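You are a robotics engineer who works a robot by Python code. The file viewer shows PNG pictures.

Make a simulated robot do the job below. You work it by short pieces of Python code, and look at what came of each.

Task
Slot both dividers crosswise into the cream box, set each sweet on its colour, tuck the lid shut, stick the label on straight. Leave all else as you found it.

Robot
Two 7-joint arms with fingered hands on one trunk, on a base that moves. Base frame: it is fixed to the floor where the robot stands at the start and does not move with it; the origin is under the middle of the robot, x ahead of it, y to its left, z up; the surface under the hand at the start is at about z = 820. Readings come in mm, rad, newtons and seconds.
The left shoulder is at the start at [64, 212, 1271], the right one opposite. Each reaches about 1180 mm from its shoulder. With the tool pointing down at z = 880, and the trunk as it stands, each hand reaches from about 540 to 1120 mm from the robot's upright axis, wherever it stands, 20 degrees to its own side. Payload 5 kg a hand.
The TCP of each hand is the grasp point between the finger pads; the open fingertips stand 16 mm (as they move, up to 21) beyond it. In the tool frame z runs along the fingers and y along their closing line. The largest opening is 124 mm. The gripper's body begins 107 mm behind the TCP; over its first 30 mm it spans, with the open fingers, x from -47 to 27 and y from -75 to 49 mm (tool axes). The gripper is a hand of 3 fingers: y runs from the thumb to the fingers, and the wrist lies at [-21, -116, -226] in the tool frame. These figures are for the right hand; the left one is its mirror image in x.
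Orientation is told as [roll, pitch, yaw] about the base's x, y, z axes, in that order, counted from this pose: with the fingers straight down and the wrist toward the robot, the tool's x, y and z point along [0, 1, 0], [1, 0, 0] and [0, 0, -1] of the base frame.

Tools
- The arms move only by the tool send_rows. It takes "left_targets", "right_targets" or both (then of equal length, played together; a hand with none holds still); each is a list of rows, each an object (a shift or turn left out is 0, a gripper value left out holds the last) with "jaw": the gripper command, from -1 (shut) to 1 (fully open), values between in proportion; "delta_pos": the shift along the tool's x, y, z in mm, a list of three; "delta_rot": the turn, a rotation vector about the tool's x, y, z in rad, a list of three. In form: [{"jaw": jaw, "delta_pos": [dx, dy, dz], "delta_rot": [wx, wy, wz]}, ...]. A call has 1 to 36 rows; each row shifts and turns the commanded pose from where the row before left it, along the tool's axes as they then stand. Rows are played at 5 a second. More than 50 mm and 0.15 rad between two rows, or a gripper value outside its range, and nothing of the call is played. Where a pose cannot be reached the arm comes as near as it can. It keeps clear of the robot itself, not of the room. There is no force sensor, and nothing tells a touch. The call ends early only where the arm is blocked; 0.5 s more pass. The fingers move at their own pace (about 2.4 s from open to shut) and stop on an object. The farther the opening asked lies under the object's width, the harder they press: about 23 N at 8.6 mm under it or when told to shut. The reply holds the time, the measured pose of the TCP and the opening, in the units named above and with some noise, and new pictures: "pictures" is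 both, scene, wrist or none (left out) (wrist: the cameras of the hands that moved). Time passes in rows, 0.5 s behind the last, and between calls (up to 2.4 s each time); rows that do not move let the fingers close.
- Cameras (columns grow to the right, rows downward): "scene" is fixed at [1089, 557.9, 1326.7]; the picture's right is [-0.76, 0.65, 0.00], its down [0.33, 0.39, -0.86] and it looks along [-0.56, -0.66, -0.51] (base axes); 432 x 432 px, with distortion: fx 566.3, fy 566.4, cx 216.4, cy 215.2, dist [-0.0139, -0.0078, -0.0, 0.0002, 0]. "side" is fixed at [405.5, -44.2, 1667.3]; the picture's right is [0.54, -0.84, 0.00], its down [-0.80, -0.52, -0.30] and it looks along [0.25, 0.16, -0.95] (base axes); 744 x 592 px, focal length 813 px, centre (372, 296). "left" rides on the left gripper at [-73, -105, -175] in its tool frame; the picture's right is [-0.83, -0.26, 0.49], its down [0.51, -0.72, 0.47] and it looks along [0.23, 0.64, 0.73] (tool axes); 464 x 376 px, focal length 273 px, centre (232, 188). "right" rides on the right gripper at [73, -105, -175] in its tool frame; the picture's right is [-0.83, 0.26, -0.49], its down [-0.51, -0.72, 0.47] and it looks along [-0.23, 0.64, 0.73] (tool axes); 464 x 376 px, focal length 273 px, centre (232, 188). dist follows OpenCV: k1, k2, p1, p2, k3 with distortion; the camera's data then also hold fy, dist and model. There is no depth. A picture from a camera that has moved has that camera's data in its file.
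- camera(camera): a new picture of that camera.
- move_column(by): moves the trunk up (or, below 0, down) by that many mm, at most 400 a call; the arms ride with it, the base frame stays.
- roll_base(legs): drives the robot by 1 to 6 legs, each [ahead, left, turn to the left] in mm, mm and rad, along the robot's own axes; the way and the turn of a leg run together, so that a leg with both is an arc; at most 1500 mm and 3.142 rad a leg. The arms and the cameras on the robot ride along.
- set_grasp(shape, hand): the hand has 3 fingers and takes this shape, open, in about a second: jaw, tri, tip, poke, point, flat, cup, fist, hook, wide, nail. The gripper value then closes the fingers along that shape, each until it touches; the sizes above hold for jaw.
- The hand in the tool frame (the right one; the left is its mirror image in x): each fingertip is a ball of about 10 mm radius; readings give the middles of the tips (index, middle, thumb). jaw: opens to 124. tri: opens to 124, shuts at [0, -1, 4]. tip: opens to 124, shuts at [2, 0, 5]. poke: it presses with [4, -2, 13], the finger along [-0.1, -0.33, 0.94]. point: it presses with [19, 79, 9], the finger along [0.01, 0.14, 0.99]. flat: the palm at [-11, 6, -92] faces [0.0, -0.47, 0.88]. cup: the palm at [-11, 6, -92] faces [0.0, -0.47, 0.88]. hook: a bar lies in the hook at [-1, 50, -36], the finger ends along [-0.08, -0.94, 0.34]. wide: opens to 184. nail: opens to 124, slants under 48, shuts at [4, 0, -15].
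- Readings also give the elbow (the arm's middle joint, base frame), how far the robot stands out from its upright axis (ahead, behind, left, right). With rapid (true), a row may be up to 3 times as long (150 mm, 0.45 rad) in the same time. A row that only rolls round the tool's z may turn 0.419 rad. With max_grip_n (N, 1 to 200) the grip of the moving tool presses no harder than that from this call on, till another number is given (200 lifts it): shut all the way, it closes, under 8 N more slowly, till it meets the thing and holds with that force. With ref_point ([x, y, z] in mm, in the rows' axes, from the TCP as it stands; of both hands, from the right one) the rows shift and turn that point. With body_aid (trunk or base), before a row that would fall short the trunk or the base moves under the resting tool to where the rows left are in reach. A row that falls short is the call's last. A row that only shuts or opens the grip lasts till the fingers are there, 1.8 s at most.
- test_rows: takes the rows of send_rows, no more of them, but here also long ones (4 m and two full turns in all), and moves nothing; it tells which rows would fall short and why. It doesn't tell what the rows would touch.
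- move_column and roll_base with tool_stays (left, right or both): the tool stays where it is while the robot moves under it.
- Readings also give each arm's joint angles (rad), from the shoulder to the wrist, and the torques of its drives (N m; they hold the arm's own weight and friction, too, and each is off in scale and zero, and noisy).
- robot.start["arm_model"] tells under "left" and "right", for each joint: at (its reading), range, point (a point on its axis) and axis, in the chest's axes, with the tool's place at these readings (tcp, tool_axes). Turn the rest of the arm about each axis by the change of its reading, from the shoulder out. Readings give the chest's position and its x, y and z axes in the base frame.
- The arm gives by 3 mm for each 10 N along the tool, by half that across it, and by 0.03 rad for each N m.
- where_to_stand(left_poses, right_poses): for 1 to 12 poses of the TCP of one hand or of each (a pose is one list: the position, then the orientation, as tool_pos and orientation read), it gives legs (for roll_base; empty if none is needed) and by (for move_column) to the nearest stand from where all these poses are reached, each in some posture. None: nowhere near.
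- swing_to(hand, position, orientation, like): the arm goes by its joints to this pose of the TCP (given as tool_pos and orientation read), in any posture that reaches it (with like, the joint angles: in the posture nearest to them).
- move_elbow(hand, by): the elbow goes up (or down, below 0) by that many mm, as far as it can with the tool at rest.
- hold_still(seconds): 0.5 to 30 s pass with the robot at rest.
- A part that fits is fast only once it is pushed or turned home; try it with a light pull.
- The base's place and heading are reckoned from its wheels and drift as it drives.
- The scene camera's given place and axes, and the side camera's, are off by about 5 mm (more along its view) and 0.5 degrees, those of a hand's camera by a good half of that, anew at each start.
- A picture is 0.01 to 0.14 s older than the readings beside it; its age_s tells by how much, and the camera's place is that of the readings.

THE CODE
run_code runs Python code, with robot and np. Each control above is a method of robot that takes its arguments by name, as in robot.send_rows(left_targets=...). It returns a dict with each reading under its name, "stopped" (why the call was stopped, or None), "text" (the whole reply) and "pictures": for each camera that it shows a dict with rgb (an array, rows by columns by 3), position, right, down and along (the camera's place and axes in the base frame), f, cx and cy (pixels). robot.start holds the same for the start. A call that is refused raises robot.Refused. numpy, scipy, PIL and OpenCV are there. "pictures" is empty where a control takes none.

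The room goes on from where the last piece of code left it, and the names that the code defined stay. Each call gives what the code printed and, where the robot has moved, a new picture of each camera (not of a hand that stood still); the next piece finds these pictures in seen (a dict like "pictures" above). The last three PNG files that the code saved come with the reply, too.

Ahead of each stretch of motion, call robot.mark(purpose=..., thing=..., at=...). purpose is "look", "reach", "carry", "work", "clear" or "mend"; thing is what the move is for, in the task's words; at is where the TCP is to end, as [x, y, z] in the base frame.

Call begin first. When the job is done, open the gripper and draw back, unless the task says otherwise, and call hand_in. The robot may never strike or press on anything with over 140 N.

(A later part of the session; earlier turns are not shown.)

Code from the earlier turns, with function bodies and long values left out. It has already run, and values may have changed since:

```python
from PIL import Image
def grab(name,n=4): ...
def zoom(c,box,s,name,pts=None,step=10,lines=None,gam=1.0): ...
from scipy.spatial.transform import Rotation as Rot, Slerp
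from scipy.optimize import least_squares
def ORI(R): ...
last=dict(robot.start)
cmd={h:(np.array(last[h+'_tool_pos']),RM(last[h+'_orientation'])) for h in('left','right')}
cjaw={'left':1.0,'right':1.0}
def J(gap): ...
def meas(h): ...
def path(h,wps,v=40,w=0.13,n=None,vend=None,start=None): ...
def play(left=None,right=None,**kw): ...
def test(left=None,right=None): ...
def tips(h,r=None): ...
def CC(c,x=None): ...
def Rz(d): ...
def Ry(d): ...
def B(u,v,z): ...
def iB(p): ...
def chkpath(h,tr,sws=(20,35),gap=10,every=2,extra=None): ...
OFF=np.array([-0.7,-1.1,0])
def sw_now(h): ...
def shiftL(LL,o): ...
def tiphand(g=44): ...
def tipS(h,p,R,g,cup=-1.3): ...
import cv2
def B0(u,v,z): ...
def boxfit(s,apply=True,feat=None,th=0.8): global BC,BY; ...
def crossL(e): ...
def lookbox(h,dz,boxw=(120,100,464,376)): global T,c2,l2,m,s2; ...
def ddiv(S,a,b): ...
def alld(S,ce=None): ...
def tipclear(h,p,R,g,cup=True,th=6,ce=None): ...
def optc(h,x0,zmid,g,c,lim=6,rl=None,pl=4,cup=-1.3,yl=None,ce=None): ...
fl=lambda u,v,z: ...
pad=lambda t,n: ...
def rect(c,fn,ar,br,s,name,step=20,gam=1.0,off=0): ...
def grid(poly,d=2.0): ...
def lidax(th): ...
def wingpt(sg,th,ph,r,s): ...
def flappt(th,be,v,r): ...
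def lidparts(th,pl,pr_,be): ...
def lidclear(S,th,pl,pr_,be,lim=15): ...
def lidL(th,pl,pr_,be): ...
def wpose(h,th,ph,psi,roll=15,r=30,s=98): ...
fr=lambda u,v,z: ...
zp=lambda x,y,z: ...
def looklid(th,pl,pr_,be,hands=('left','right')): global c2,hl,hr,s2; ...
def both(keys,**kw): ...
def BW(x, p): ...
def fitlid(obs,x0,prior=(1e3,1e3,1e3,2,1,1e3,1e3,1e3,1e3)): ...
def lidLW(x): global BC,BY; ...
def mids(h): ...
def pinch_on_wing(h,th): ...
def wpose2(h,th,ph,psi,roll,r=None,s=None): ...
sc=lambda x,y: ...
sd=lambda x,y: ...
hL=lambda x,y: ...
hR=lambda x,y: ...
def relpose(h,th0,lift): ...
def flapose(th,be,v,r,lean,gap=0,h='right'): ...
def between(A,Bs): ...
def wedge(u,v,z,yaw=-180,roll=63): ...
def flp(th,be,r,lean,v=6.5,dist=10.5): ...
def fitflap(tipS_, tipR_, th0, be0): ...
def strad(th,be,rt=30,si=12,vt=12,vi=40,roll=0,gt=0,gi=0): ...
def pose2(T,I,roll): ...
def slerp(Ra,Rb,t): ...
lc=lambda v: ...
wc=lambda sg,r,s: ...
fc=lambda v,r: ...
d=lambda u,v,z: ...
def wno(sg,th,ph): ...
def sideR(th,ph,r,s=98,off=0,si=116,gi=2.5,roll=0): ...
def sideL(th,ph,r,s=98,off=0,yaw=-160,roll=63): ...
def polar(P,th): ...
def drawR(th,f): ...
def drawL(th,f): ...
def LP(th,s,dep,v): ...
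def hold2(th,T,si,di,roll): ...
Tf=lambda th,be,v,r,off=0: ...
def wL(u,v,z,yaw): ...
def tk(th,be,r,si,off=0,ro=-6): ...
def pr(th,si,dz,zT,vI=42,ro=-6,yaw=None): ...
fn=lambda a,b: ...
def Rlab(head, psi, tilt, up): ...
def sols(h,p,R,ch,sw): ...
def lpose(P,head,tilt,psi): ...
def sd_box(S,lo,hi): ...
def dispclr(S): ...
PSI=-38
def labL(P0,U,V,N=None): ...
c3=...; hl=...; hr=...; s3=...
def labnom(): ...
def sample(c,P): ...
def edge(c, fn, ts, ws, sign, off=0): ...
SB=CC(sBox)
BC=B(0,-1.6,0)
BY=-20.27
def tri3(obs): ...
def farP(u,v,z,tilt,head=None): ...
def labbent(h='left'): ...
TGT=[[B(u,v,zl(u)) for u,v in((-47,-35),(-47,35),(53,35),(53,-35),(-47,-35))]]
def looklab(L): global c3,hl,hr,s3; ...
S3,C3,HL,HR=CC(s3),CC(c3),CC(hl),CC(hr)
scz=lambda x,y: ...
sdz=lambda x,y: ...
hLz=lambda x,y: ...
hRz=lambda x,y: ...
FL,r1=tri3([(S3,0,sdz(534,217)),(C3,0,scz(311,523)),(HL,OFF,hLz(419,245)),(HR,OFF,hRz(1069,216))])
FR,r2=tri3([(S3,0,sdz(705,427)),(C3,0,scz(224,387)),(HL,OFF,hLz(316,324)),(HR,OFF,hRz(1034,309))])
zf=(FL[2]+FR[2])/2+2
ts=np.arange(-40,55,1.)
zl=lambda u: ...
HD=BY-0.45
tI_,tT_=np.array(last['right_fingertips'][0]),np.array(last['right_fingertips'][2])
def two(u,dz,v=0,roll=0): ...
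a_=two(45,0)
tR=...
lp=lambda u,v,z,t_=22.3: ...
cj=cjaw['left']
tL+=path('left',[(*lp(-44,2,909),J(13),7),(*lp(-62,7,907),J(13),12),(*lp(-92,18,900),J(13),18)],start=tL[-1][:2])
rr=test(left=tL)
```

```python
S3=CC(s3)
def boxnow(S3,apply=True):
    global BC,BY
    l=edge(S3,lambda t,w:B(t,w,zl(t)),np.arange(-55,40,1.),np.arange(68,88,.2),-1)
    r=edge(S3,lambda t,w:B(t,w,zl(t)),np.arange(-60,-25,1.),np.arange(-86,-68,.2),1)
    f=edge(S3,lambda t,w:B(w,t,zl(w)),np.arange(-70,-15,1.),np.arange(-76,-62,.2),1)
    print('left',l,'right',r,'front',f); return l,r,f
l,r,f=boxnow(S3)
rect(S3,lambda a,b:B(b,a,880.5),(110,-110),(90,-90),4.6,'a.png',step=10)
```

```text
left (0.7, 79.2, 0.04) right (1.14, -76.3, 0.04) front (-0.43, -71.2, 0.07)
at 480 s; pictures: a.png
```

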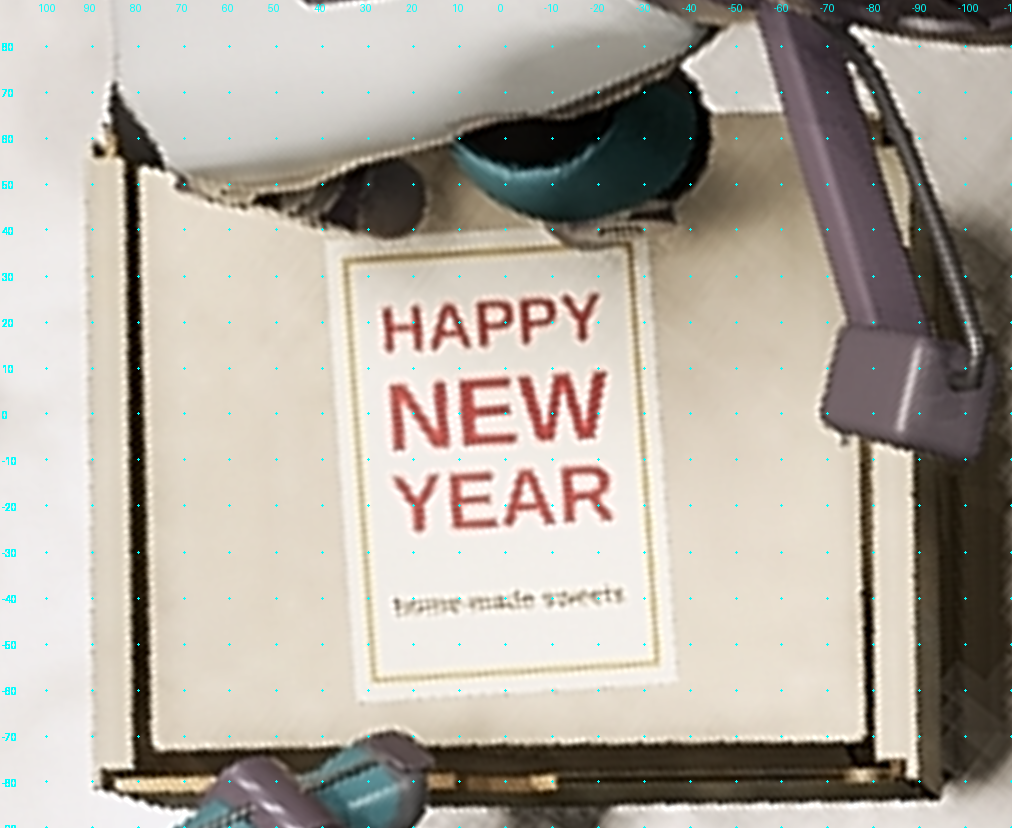

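```python
BC=B(-6.2,1.45,0); BY+=0.7
def goldline(c,fn,ts,ws,off=0):
    P=np.array([[fn(t,w) for w in ws] for t in ts])+off
    c2_=dict(c); c2_['rgb']=np.repeat(c['rgb'][...,2:3],3,2); I=cv2.GaussianBlur(sample(c2_,P),(0,0),1.0); I=np.median(I,1,keepdims=True)-I
    k=I.argmax(1); w=np.array([np.average(ws[max(0,i-6):i+7],weights=np.maximum(g[max(0,i-6):i+7],1e-6)**2) for i,g in zip(k,I)])
    s=least_squares(lambda x:x[0]*ts+x[1]-w,[0,np.median(w)],loss='soft_l1',f_scale=0.2); return round(float(np.rad2deg(s.x[0])),2),round(float(s.x[1]),1),round(float(np.median(np.abs(s.fun))),2)
def labnow(S3,ur=(-45,30)):
    ts=np.arange(*ur,1.); f=lambda t,w:B(t,w,zl(t)+.5)
    print('gold L',goldline(S3,f,ts,np.arange(26.5,35,.15)),'R',goldline(S3,f,ts,np.arange(-37,-28,.15)),'near',goldline(S3,lambda t,w:B(w,t,zl(w)+.5),np.arange(-28,22,1.),np.arange(-55,-43,.15)))
boxnow(S3); labnow(S3); print(last['right_fingertips'])
tI_,tT_=np.array([1.4,27,5.2]),np.array([-0.2,-28,4.0])
def twist(u,v,dz,ang):
    p,R,_=two(u,dz,v); c=B(u,v,0)+OFF; Q=Rz(ang); return c+Q@(p-c),Q@R,J(35.5)
UC,VC=-4,-1.0
p,R=cmd['right']
tR=path('right',[(p+[0,0,11],R,None,6),(*twist(30,0,13,1)[:2],J(35.5),14),(*twist(UC+3,VC,9,3)[:2],J(35.5),12),(*twist(UC,VC,2,3)[:2],J(35.5),5),(*twist(UC,VC,-2,3)[:2],J(35.5),3)])
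tR+=[twist(UC,VC,-2,a) for a in(2.6,1.6,0.4,-0.5,-0.8)]
print(len(tR),min(between(tipS('right',p_,R_,36,None),tipS('left',*meas('left'),14,None)) for p_,R_,j in tR))
rr=test(right=tR)
if 'every row' in rr['text']:
    robot.mark(purpose='mend',thing='label',at=tR[-1][0].tolist())
    play(right=tR,max_grip_n=12)
    looklab(TGT:=[[B(u,v,zl(u)) for u,v in((-54,-35),(-54,35),(46,35),(46,-35),(-54,-35))]])
    print([iB(t-OFF) for t in tips('right')],last['right_joint torques']); boxnow(CC(s3)); labnow(CC(s3),(-46,-20))
```

```text
left (-0.01, 77.6, 0.04) right (0.51, -77.8, 0.03) front (0.26, -65.0, 0.07)
gold L (2.68, 31.0, 0.01) R (2.71, -31.0, 0.01) near (-2.74, -49.5, 0.02)
[[1.9, 21.8, 5.1], [-13.2, -3.3, -55.5], [0.5, -21.3, 4.0]]
16 54
every row is in reach
right fingertips at the last pose, as now bent (base frame): [[615.0, 85.0, 887.0], [619.0, 55.0, 948.0], [600.0, 43.0, 887.0]]
t 483.3 stopped None
right [611.2, 62.9, 893.8] [-0.2 -0.2 68.2] gap 36.4 err [ 3.3 -1.5  1.8] elbow [379.2, -438.7, 1048.5] q [0.735, 0.579, -1.042, 2.021, 0.866, -1.138, -0.049] tips [[1.8, 25.6, 4.1], [-13.1, -4.2, -58.0], [-0.2, -24.5, 2.5]]
[array([ -0.5,  24.8, 889.8]), array([ 13. ,  -5.8, 951.8]), array([ -0.5, -25.3, 891.2])] [25.64, 4.12, 7.74, 6.78, 0.84, 0.03, 0.28]
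left (3.41, 79.5, 1.97) right (-6.12, -79.5, 1.21) front (0.24, -65.0, 0.07)
gold L (2.6, 31.0, 0.01) R (2.69, -31.0, 0.01) near (-2.74, -49.5, 0.02)
at 483 s; pictures: scene, right, side, a.png, b.png, c.png
```

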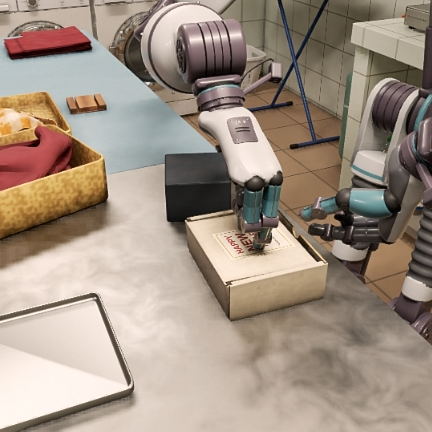

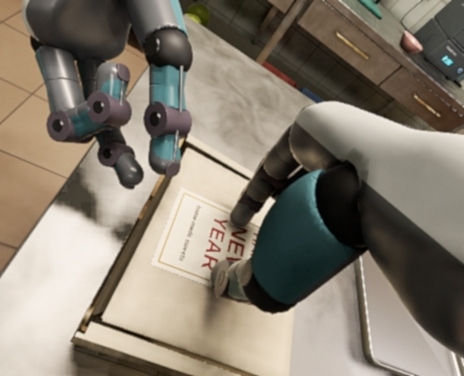

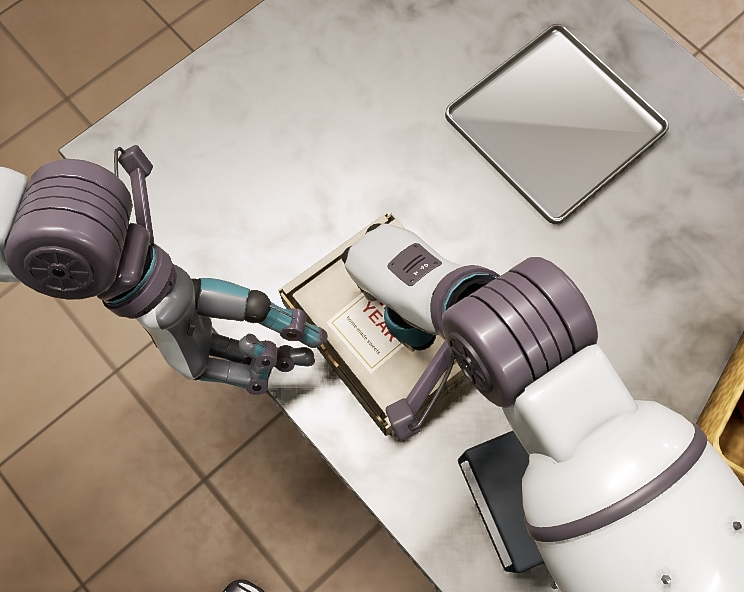

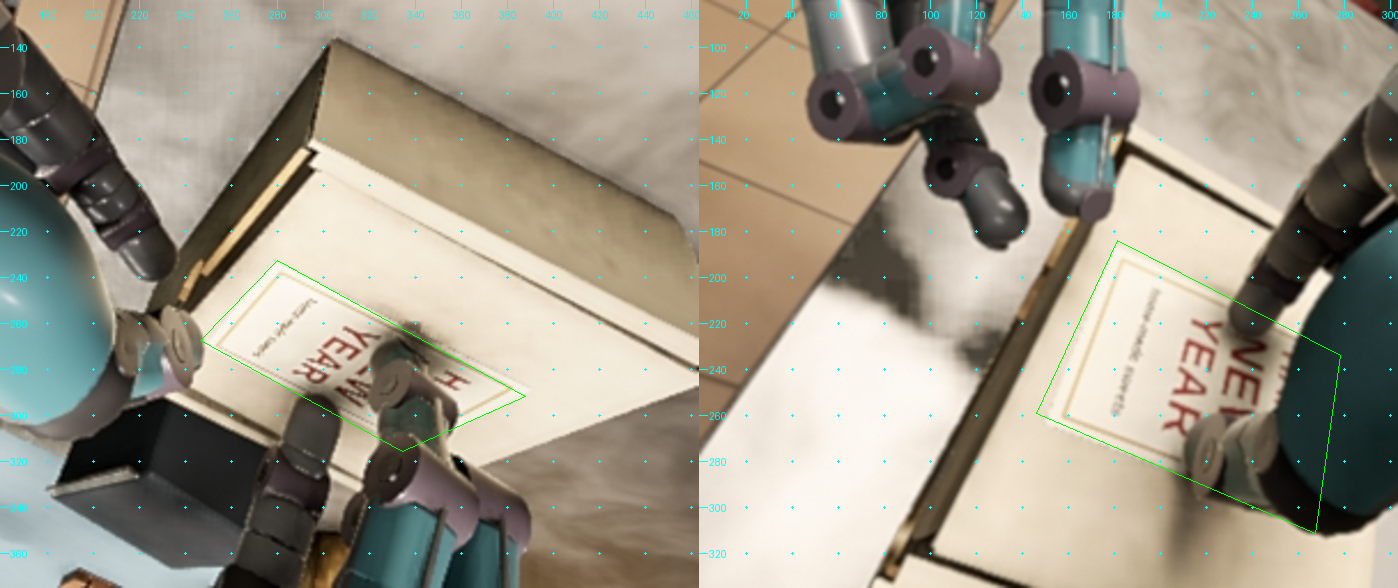

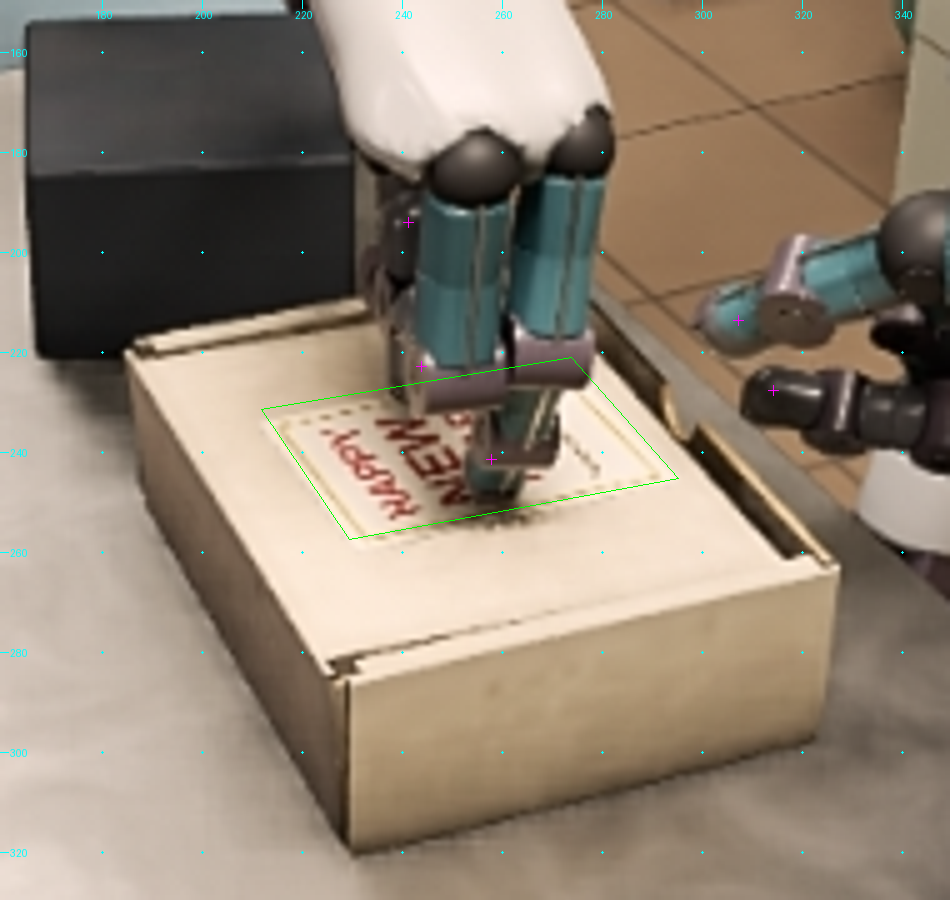

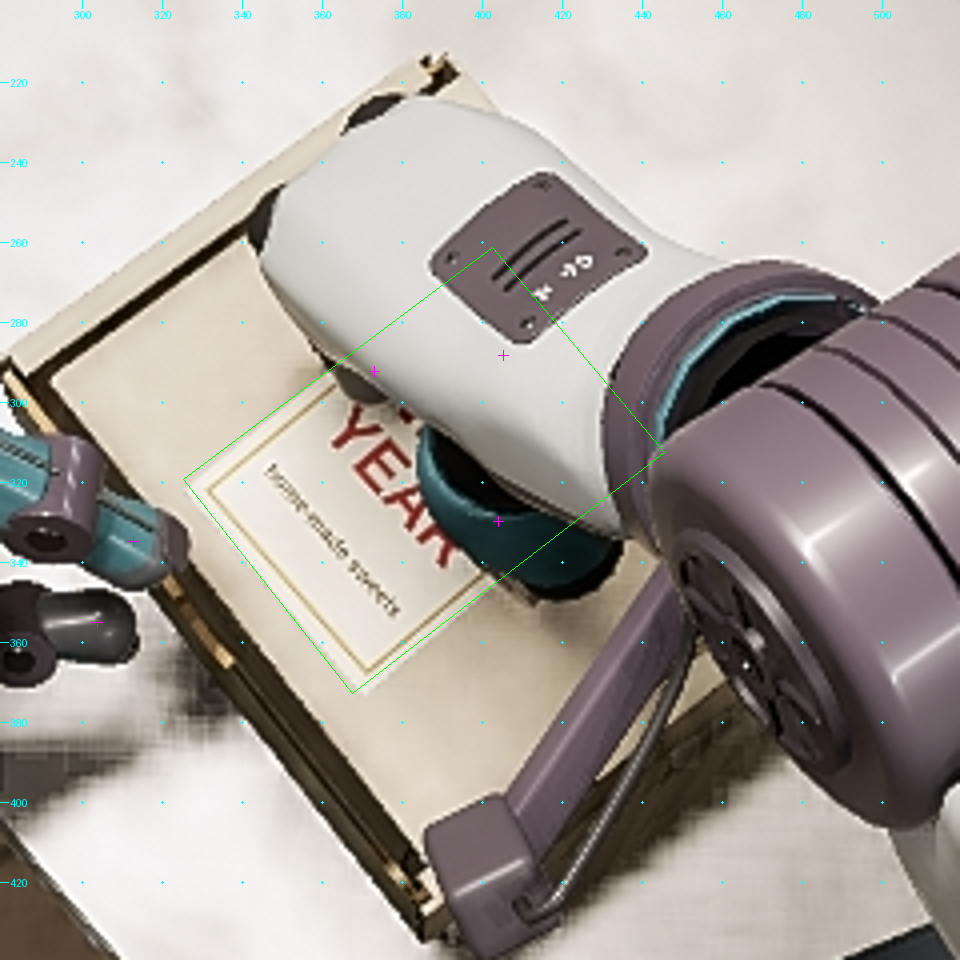

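```python
tR=[twist(UC+2,VC+.5,dz,a) for dz,a in((-3.5,-0.8),(-5,-1.2),(-5,-2.5),(-5,-4),(-5,-5.3),(-5,-5.8))]
play(right=tR,max_grip_n=12)
looklab(TGT)
print([iB(t-OFF) for t in tips('right')],last['right_joint torques']); boxnow(CC(s3)); labnow(CC(s3),(-46,-20))
```

```text
t 485.0 stopped None
right [610.0, 64.3, 895.3] [ 0.3 -0.6 63.4] gap 35.0 err [0.1 0.2 6.2] elbow [374.7, -435.4, 1043.0] q [0.709, 0.574, -1.025, 2.039, 0.799, -1.145, 0.042] tips [[1.0, 29.8, 6.3], [-12.6, -3.8, -57.6], [-0.6, -31.1, 3.8]]
[array([  1.3,  29.8, 889.3]), array([ 10.9,  -5.9, 952.8]), array([ -4.6, -30.8, 891.2])] [22.9, 6.91, 4.95, 1.84, 0.03, -0.59, 0.07]
left (3.04, 79.3, 1.52) right (-4.93, -74.4, 5.76) front (0.41, -64.9, 2.62)
gold L (2.62, 31.0, 0.0) R (2.67, -31.0, 0.01) near (-2.73, -49.5, 0.02)
at 485 s; pictures: scene, right, side, a.png, b.png, c.png
```

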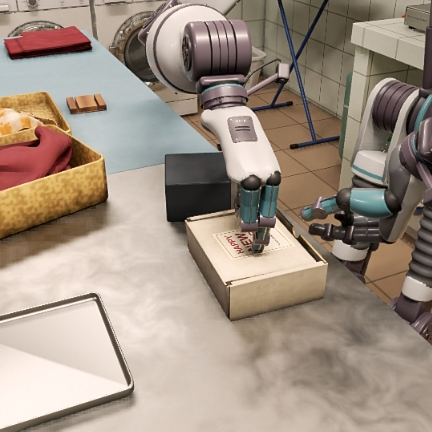

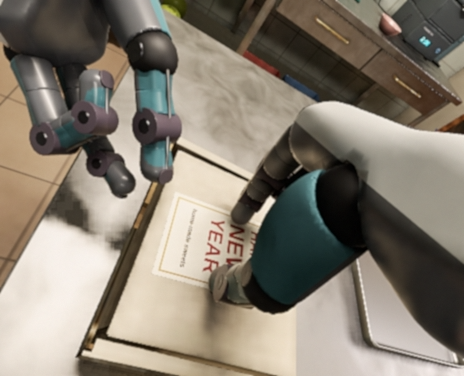

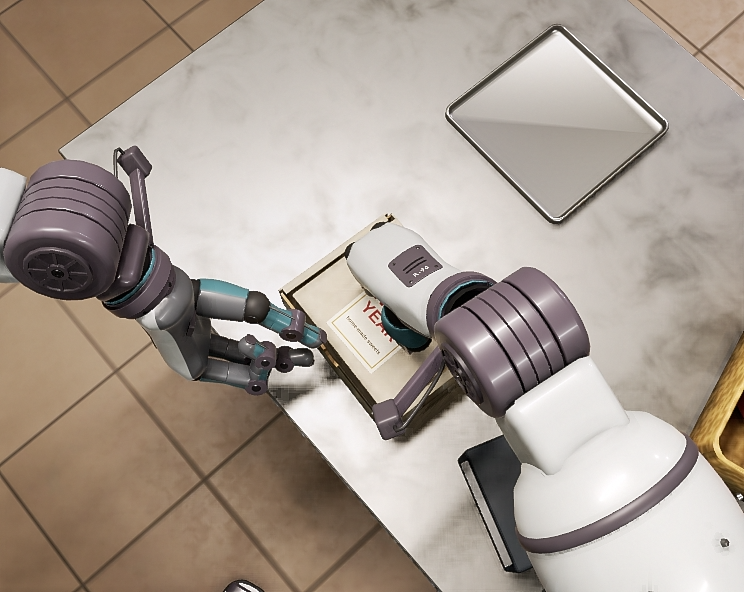

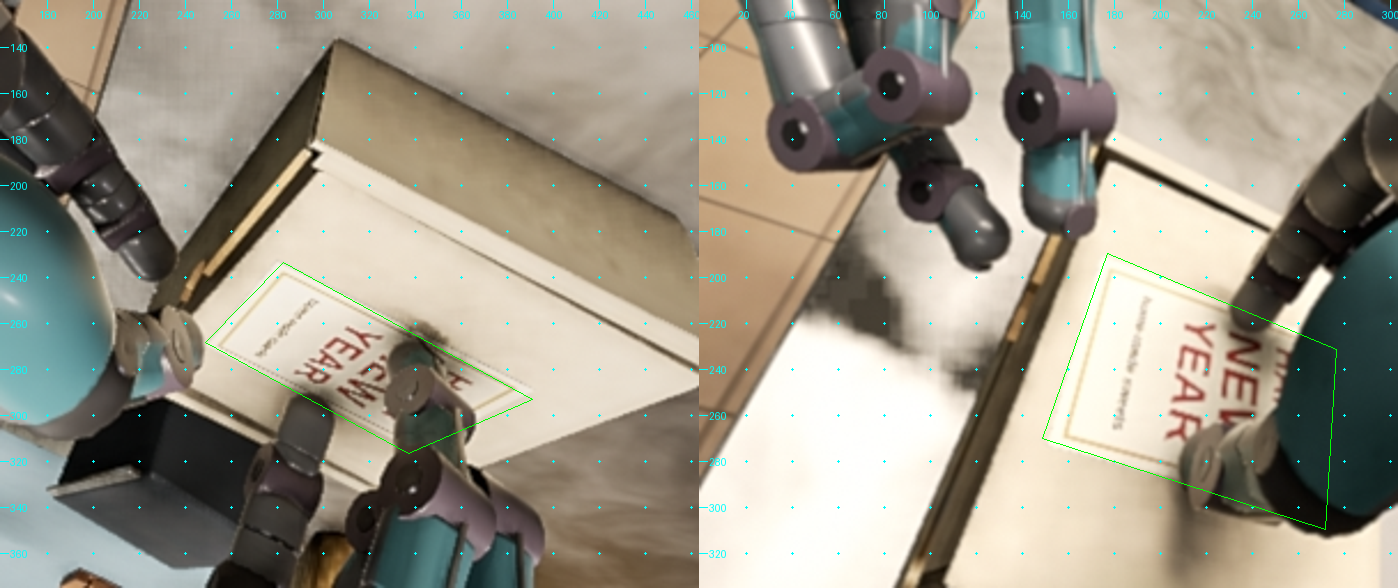

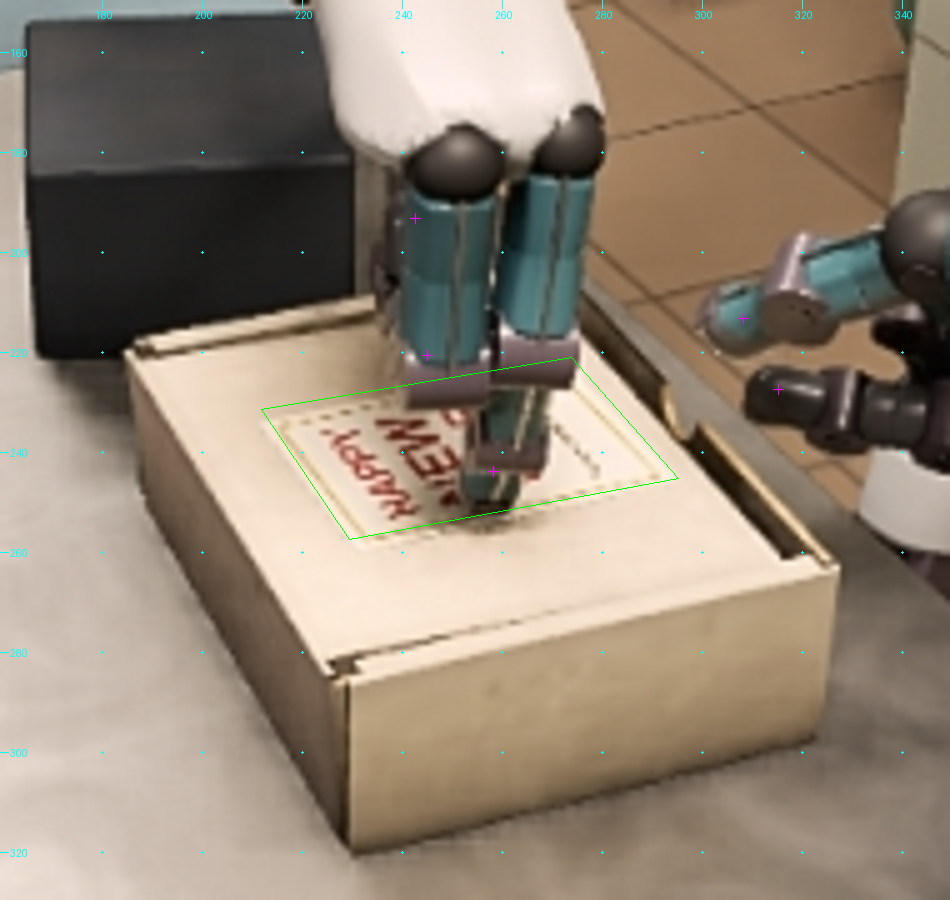

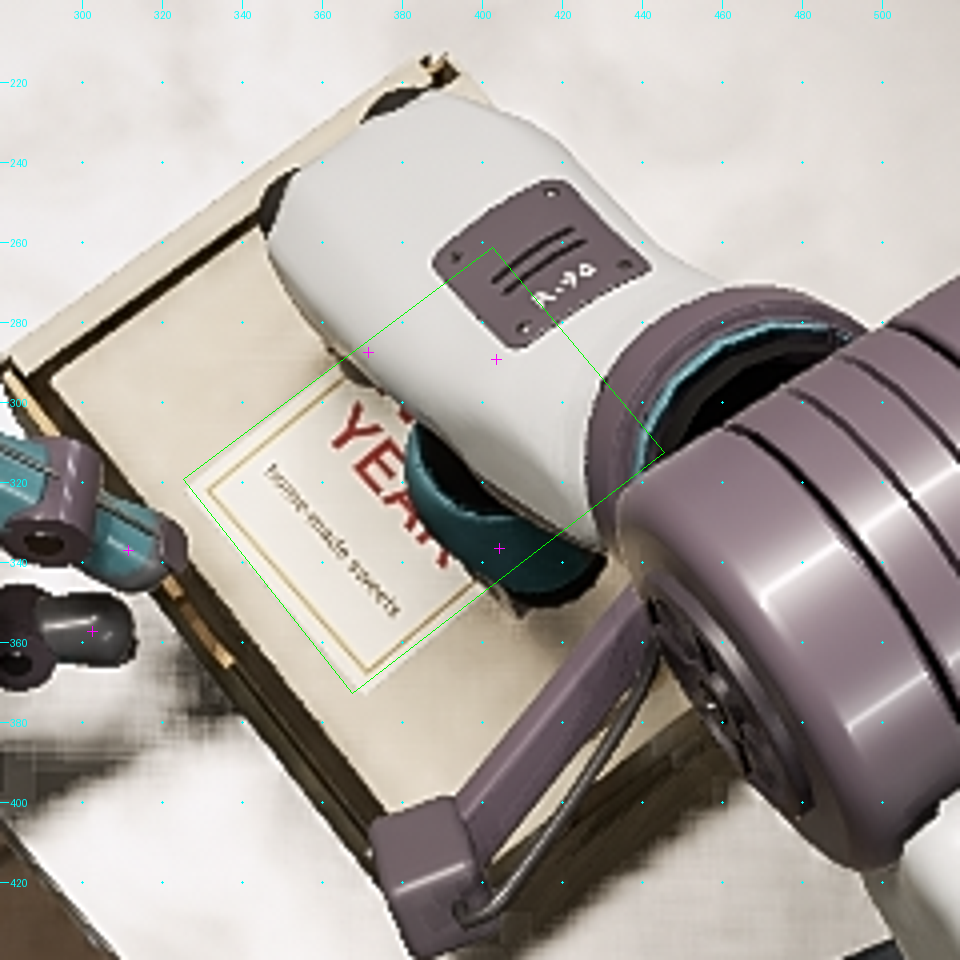

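```python
tI_,tT_=np.array([2.2,19.3,5.2]),np.array([-0.6,-21.0,3.4]); GW_=20.5
vc=lambda u:0.047*u
def wp_(u,dz,ro=0):
    p,R,_=two(u,dz,vc(u),ro); return p,R,J(GW_)
p,R=cmd['right']
t1=path('right',[(p+[0,0,13],R,None,6),(*wp_(22,12)[:2],J(GW_),13),(*wp_(39,8)[:2],J(GW_),10),(*wp_(41,1)[:2],J(GW_),5),(*wp_(40.5,-4)[:2],J(GW_),3)])
cj=cjaw['right']; cjaw['right']=J(GW_)
t2=path('right',[(*wp_(-5,-4)[:2],J(GW_),7),(*wp_(-51,-4)[:2],J(GW_),7)],start=t1[-1][:2]); cjaw['right']=cj
Rs=lp(0,0,0)[1]; thumbL=np.array([0.2,-8.2,3.8])
stop=B(-87.5,20,868)+OFF-Rs@thumbL
tL=path('left',[((cmd['left'][0]+stop)/2+d(-5,0,0),Rs,-1,9),(stop,Rs,-1,6)])
S=tipS('left',stop,Rs,0,None); print(len(t1),len(t2),len(tL),'lowest',(S[:,2]-S[:,3]).min(),'to wall',[round(float(sd_box(tipS('left',p_,R_,(j+1)*62,None),np.array([-73.5,-89,815]),np.array([70,89,879.5])).min()),1) for p_,R_,j in tL],'hands',min(between(tipS('right',p_,R_,GW_,None),S) for p_,R_,j in t2))
chkpath('left',tL,sws=(65,80),gap=0); chkpath('right',t1+t2,sws=(40,60),gap=GW_)
rr=test(left=tL+[tL[-1]]*(len(t1+t2)-len(tL)),right=t1+t2)
if 'every row' in rr['text']:
    robot.mark(purpose='work',thing='label',at=t2[-1][0].tolist())
    play(left=tL,right=t1+t2,max_grip_n=12)
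    looklab(TGT)
    for h in('left','right'): print(h,[iB(t-OFF) for t in tips(h)],last[h+'_joint torques'])
```

```text
11 16 8 lowest 834.963505699694 to wall [12.9, 14.0, 9.4, 6.0, 4.2, 3.6, 2.5, 1.7] hands 18
left sw 65 arm {} e 0.0
left sw 80 arm {} e 0.0
left hand {'table': 16, 'walls': 33}
right sw 40 arm {'disp': 67, 'lid': 5} e 0.0
right sw 60 arm {'lid': 5} e 0.0
right hand {'table': 53, 'lid': 8, 'walls': -5}
every row is in reach
left fingertips at the last pose, as now bent (base frame): [[524.0, 115.0, 847.0], [498.0, 155.0, 892.0], [539.0, 113.0, 876.0]]
right fingertips at the last pose, as now bent (base frame): [[575.0, 106.0, 882.0], [573.0, 69.0, 945.0], [553.0, 50.0, 883.0]]
t 490.8 stopped None
left [529.4, 115.9, 862.8] [ 48.9  56.8 171.4] gap 0.0 err [-0.2  0.1  0.4] elbow [235.9, 632.8, 1156.2] q [0.503, 1.098, -1.058, 2.185, -1.878, 0.831, 0.024] tips [[-3.9, 6.9, 5.7], [12.7, -3.9, -56.8], [0.7, -9.3, 5.2]]
right [567.3, 78.5, 894.0] [-0.2 -0.9 66.5] gap 20.9 err [ 3.9 -0.5  6.2] elbow [361.7, -438.2, 1034.7] q [0.682, 0.578, -1.065, 2.112, 0.754, -1.155, 0.056] tips [[1.6, 20.2, 5.1], [-12.7, -4.5, -56.9], [0.1, -22.1, 3.5]]
left [array([-92.5,  20.4, 853.4]), array([-137.6,   48.5,  891.8]), array([-86.4,  18.8, 869. ])] [14.59, 22.71, 9.55, 12.87, 0.71, -0.87, -0.19]
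right [array([-46.5,  19.5, 889.2]), array([-34.3,  -7.1, 950.9]), array([-47.9, -22.8, 890.1])] [19.69, 3.58, 2.58, 5.01, 1.48, 0.06, 0.4]
at 493 s; pictures: scene, right, left, side, a.png, b.png, c.png
```

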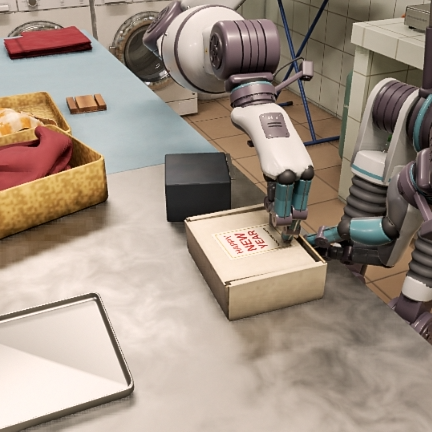

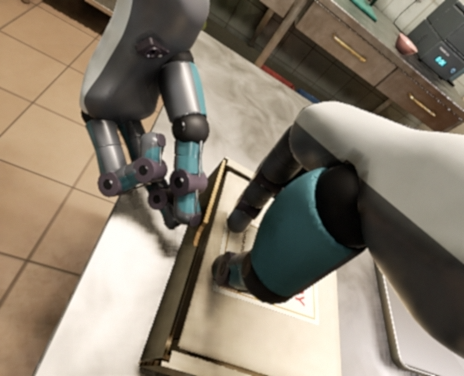

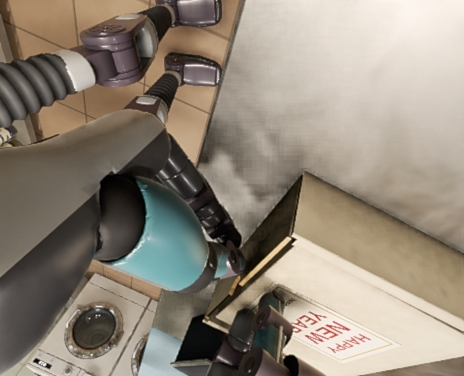

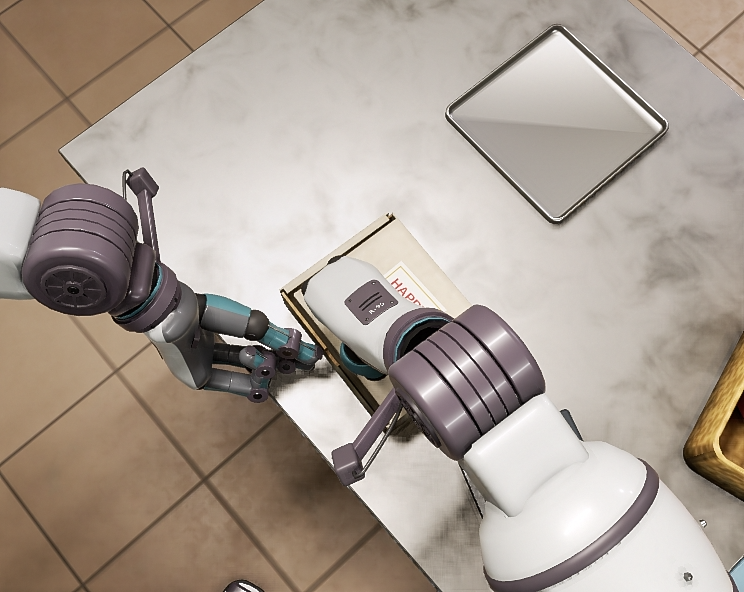

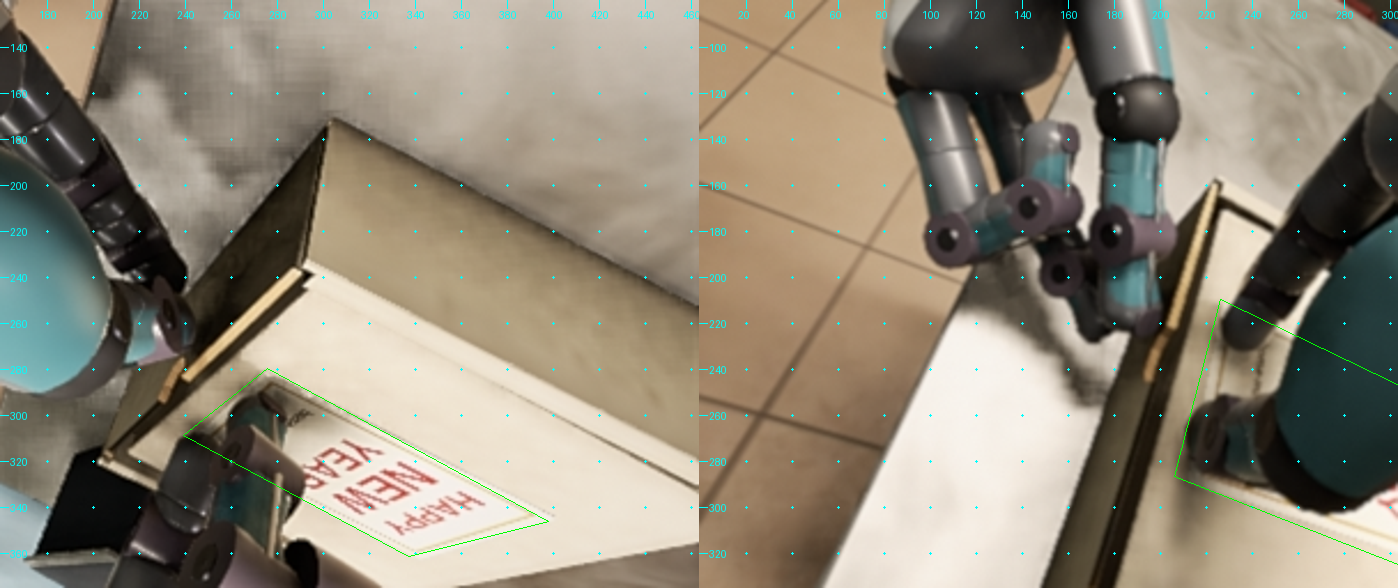

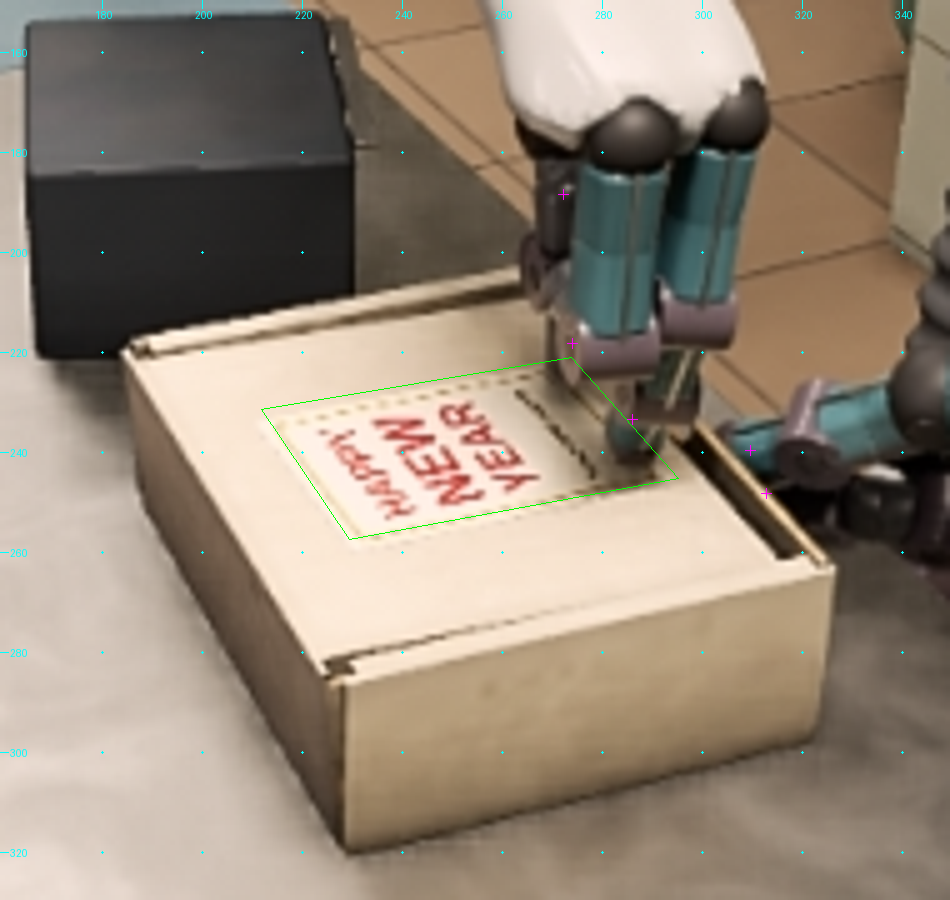

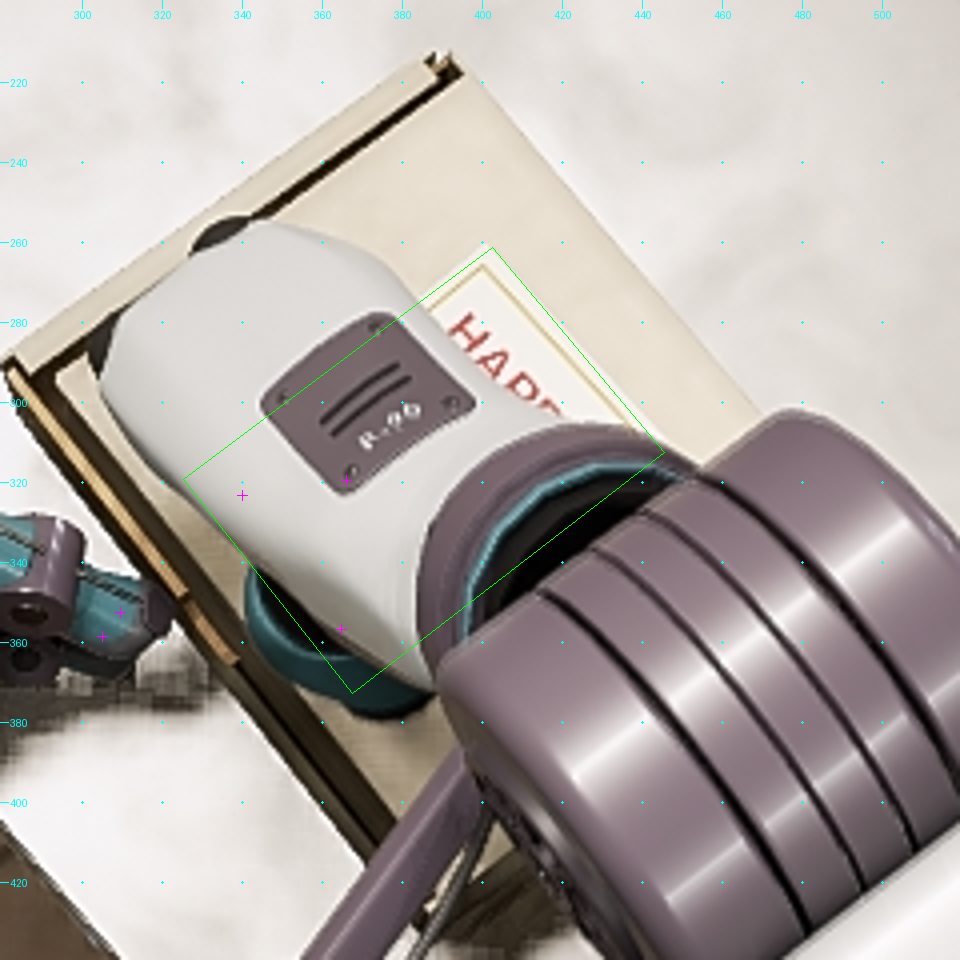

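```python
p,R=cmd['right']; WR=np.array([620,-175,1040.])
tR=path('right',[(p+d(2,0,16),R,None,7),(p+d(8,-22,70),R,J(50),26),(p+d(45,-110,125),R,J(100)),(WR,R,1)],v=40)
p,R=cmd['left']; WL=np.array([500,270,1000.])
tL=path('left',[(p+d(-14,4,5),R,None,8),(p+d(-38,35,50),R,J(25),26),(p+d(-62,90,105),R,J(90)),(WL,R,1)],v=36,n=len(tR))
print(len(tR),min(between(tipS('right',a[0],a[1],(a[2]+1)*62,None),tipS('left',b[0],b[1],max(0,(b[2]+1)*62),None)) for a,b in zip(tR,tL)))
for h,t in(('left',tL),('right',tR)):
    print(h,[round(float(sd_box(tipS(h,p_,R_,max(0,(j+1)*62),None),np.array([-73.5,-89,815]),np.array([70,89,879.5])).min())) for p_,R_,j in t],min(dispclr(tipS(h,p_,R_,max(0,(j+1)*62),None))[2] for p_,R_,j in t))
chkpath('right',tR,sws=(45,65),gap=100)
rr=test(left=tL,right=tR)
if 'every row' in rr['text']:
    robot.mark(purpose='clear',thing='cream box',at=WR.tolist())
    play(left=tL,right=tR,max_grip_n=200)
    s4=grab('side',6); c4=grab('scene',6); S4=CC(s4)
    boxnow(S4); labnow(S4)
    rect(S4,lambda a,b:B(b,a,880.5),(110,-110),(90,-90),4.2,'a.png',step=500)
    zoom(CC(c4),(150,140,350,330),4.5,'b.png',step=0)
```

```text
15 21
left [4, 9, 16, 27, 48, 64, 73, 80, 88, 96, 105, 116, 130, 142, 149] 15
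right [-6, -2, 6, 20, 45, 65, 80, 95, 108, 118, 127, 135, 144, 154, 161] 53
right sw 45 arm {'disp': 77} e 0.0
right sw 65 arm {} e 0.0
right hand {'table': 52, 'lid': 42, 'walls': 1}
every row is in reach
left fingertips at the last pose, as now bent (base frame): [[500.0, 268.0, 990.0], [467.0, 311.0, 1030.0], [505.0, 266.0, 1007.0]]
right fingertips at the last pose, as now bent (base frame): [[627.0, -156.0, 1035.0], [631.0, -185.0, 1097.0], [612.0, -195.0, 1036.0]]
t 497.3 stopped None
left [499.5, 271.6, 998.8] [ 48.9  56.7 171.5] gap 103.1 err [-0.5  1.6 -1.2] elbow [149.3, 700.3, 1376.7] q [0.494, 1.611, -0.923, 2.321, -1.288, 0.745, -0.389] tips [[-0.6, 61.4, 4.4], [12.7, -3.9, -56.8], [0.5, -60.8, 4.6]]
right [619.4, -175.1, 1038.9] [ 0.1 -1.2 66.3] gap 111.9 err [-0.6 -0.1 -1.1] elbow [292.5, -612.6, 1196.0] q [0.742, 1.079, -0.737, 2.183, 1.398, -1.11, -0.29] tips [[0.2, 70.7, 3.0], [-12.7, -4.5, -56.9], [-0.5, -72.3, 1.8]]
left (-0.13, 77.2, 0.03) right (0.46, -78.1, 0.03) front (0.31, -64.1, 0.07)
gold L (2.58, 30.6, 0.01) R (2.59, -31.3, 0.01) near (-2.61, -48.6, 0.02)
at 501 s; pictures: scene, right, left, side, a.png, b.png
```

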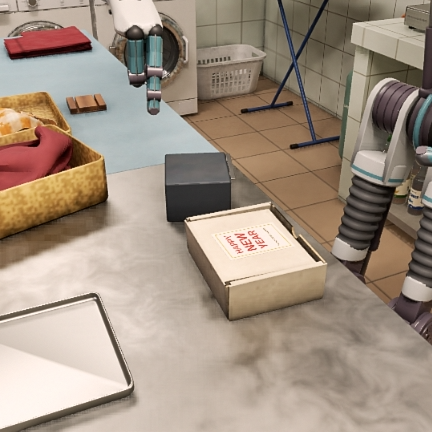

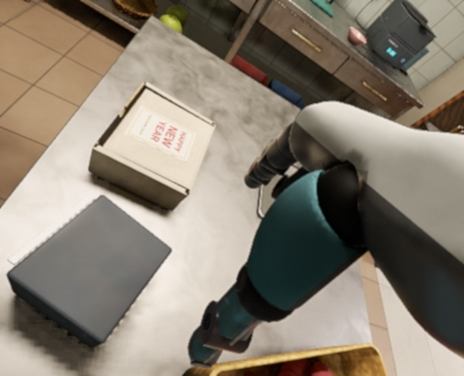

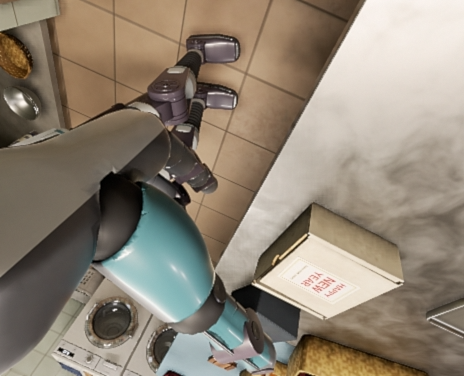

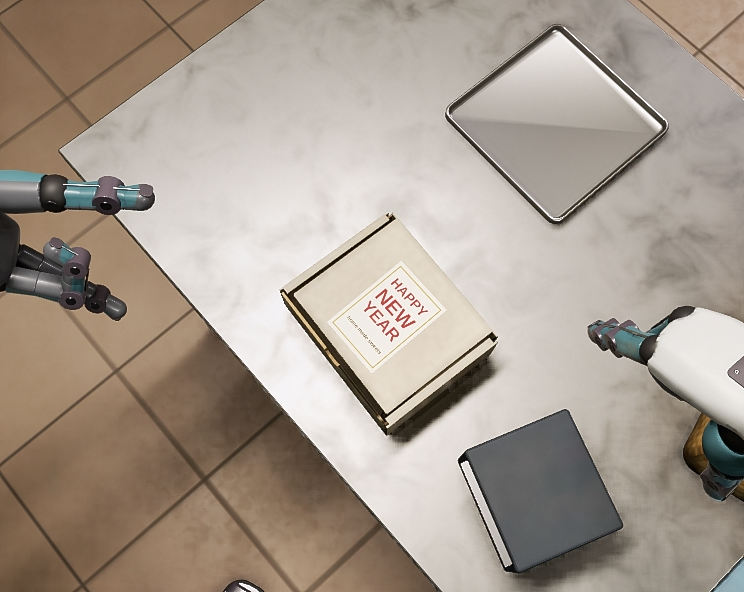

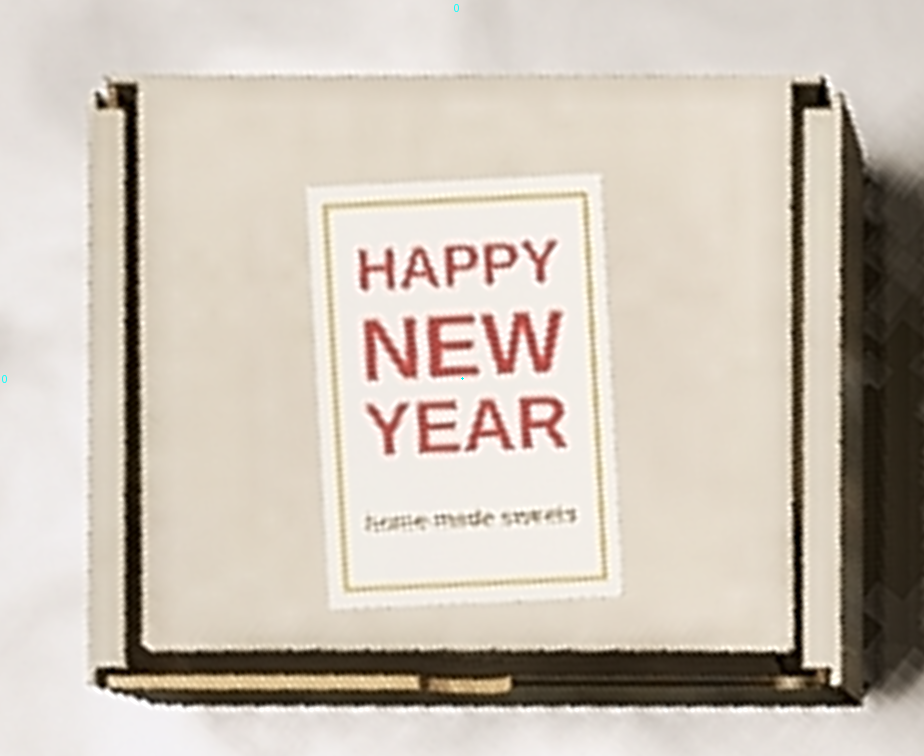

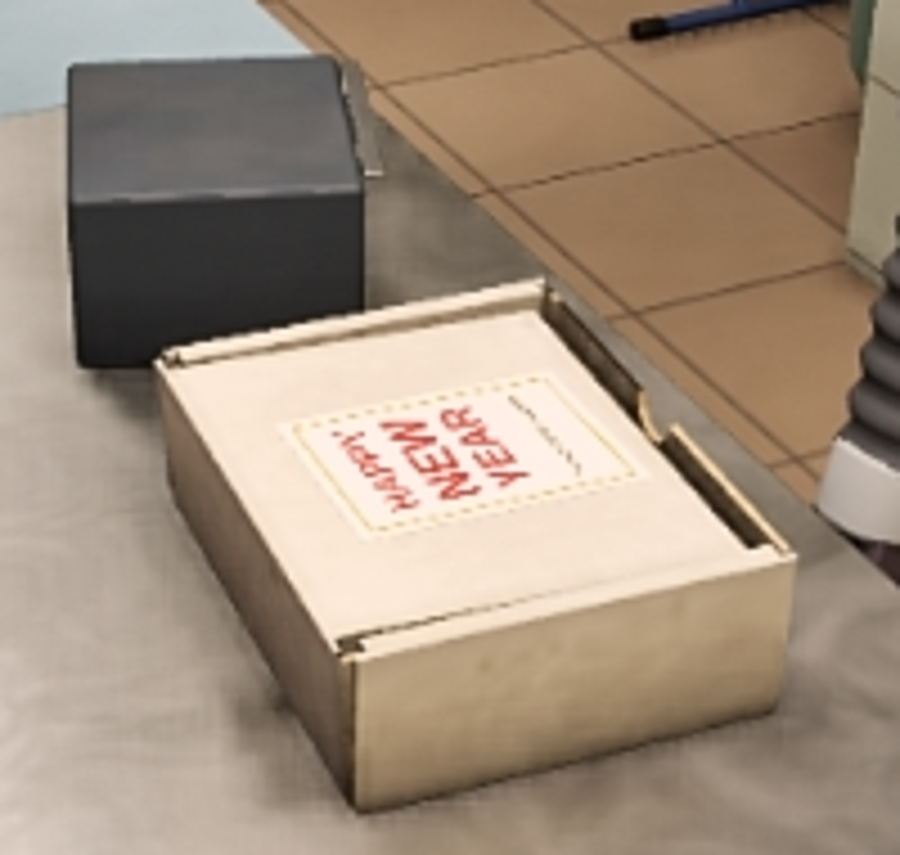

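```python
st=robot.start['pictures']; print(list(st), 'box start',B0(0,0,0),np.rad2deg(np.arctan2(*(B0(1,0,0)-B0(0,0,0))[1::-1])),'now',BC,BY,'shift',np.linalg.norm((BC-B0(0,0,0))[:2]))
ims=[]
for k,now in(('scene',c4),('side',s4)):
    if k in st: ims.append(np.hstack([st[k]['rgb'],now['rgb'].astype(np.uint8)]))
for im,n in zip(ims,('a.png','b.png')): Image.fromarray(im).save(n)
```

```text
['scene', 'right', 'left', 'side'] box start [639.3  60.5   0. ] -15.499999999998959 now [611.9  64.9   0. ] -19.57 shift 27.69947514505699
at 501 s; pictures: a.png, b.png
```

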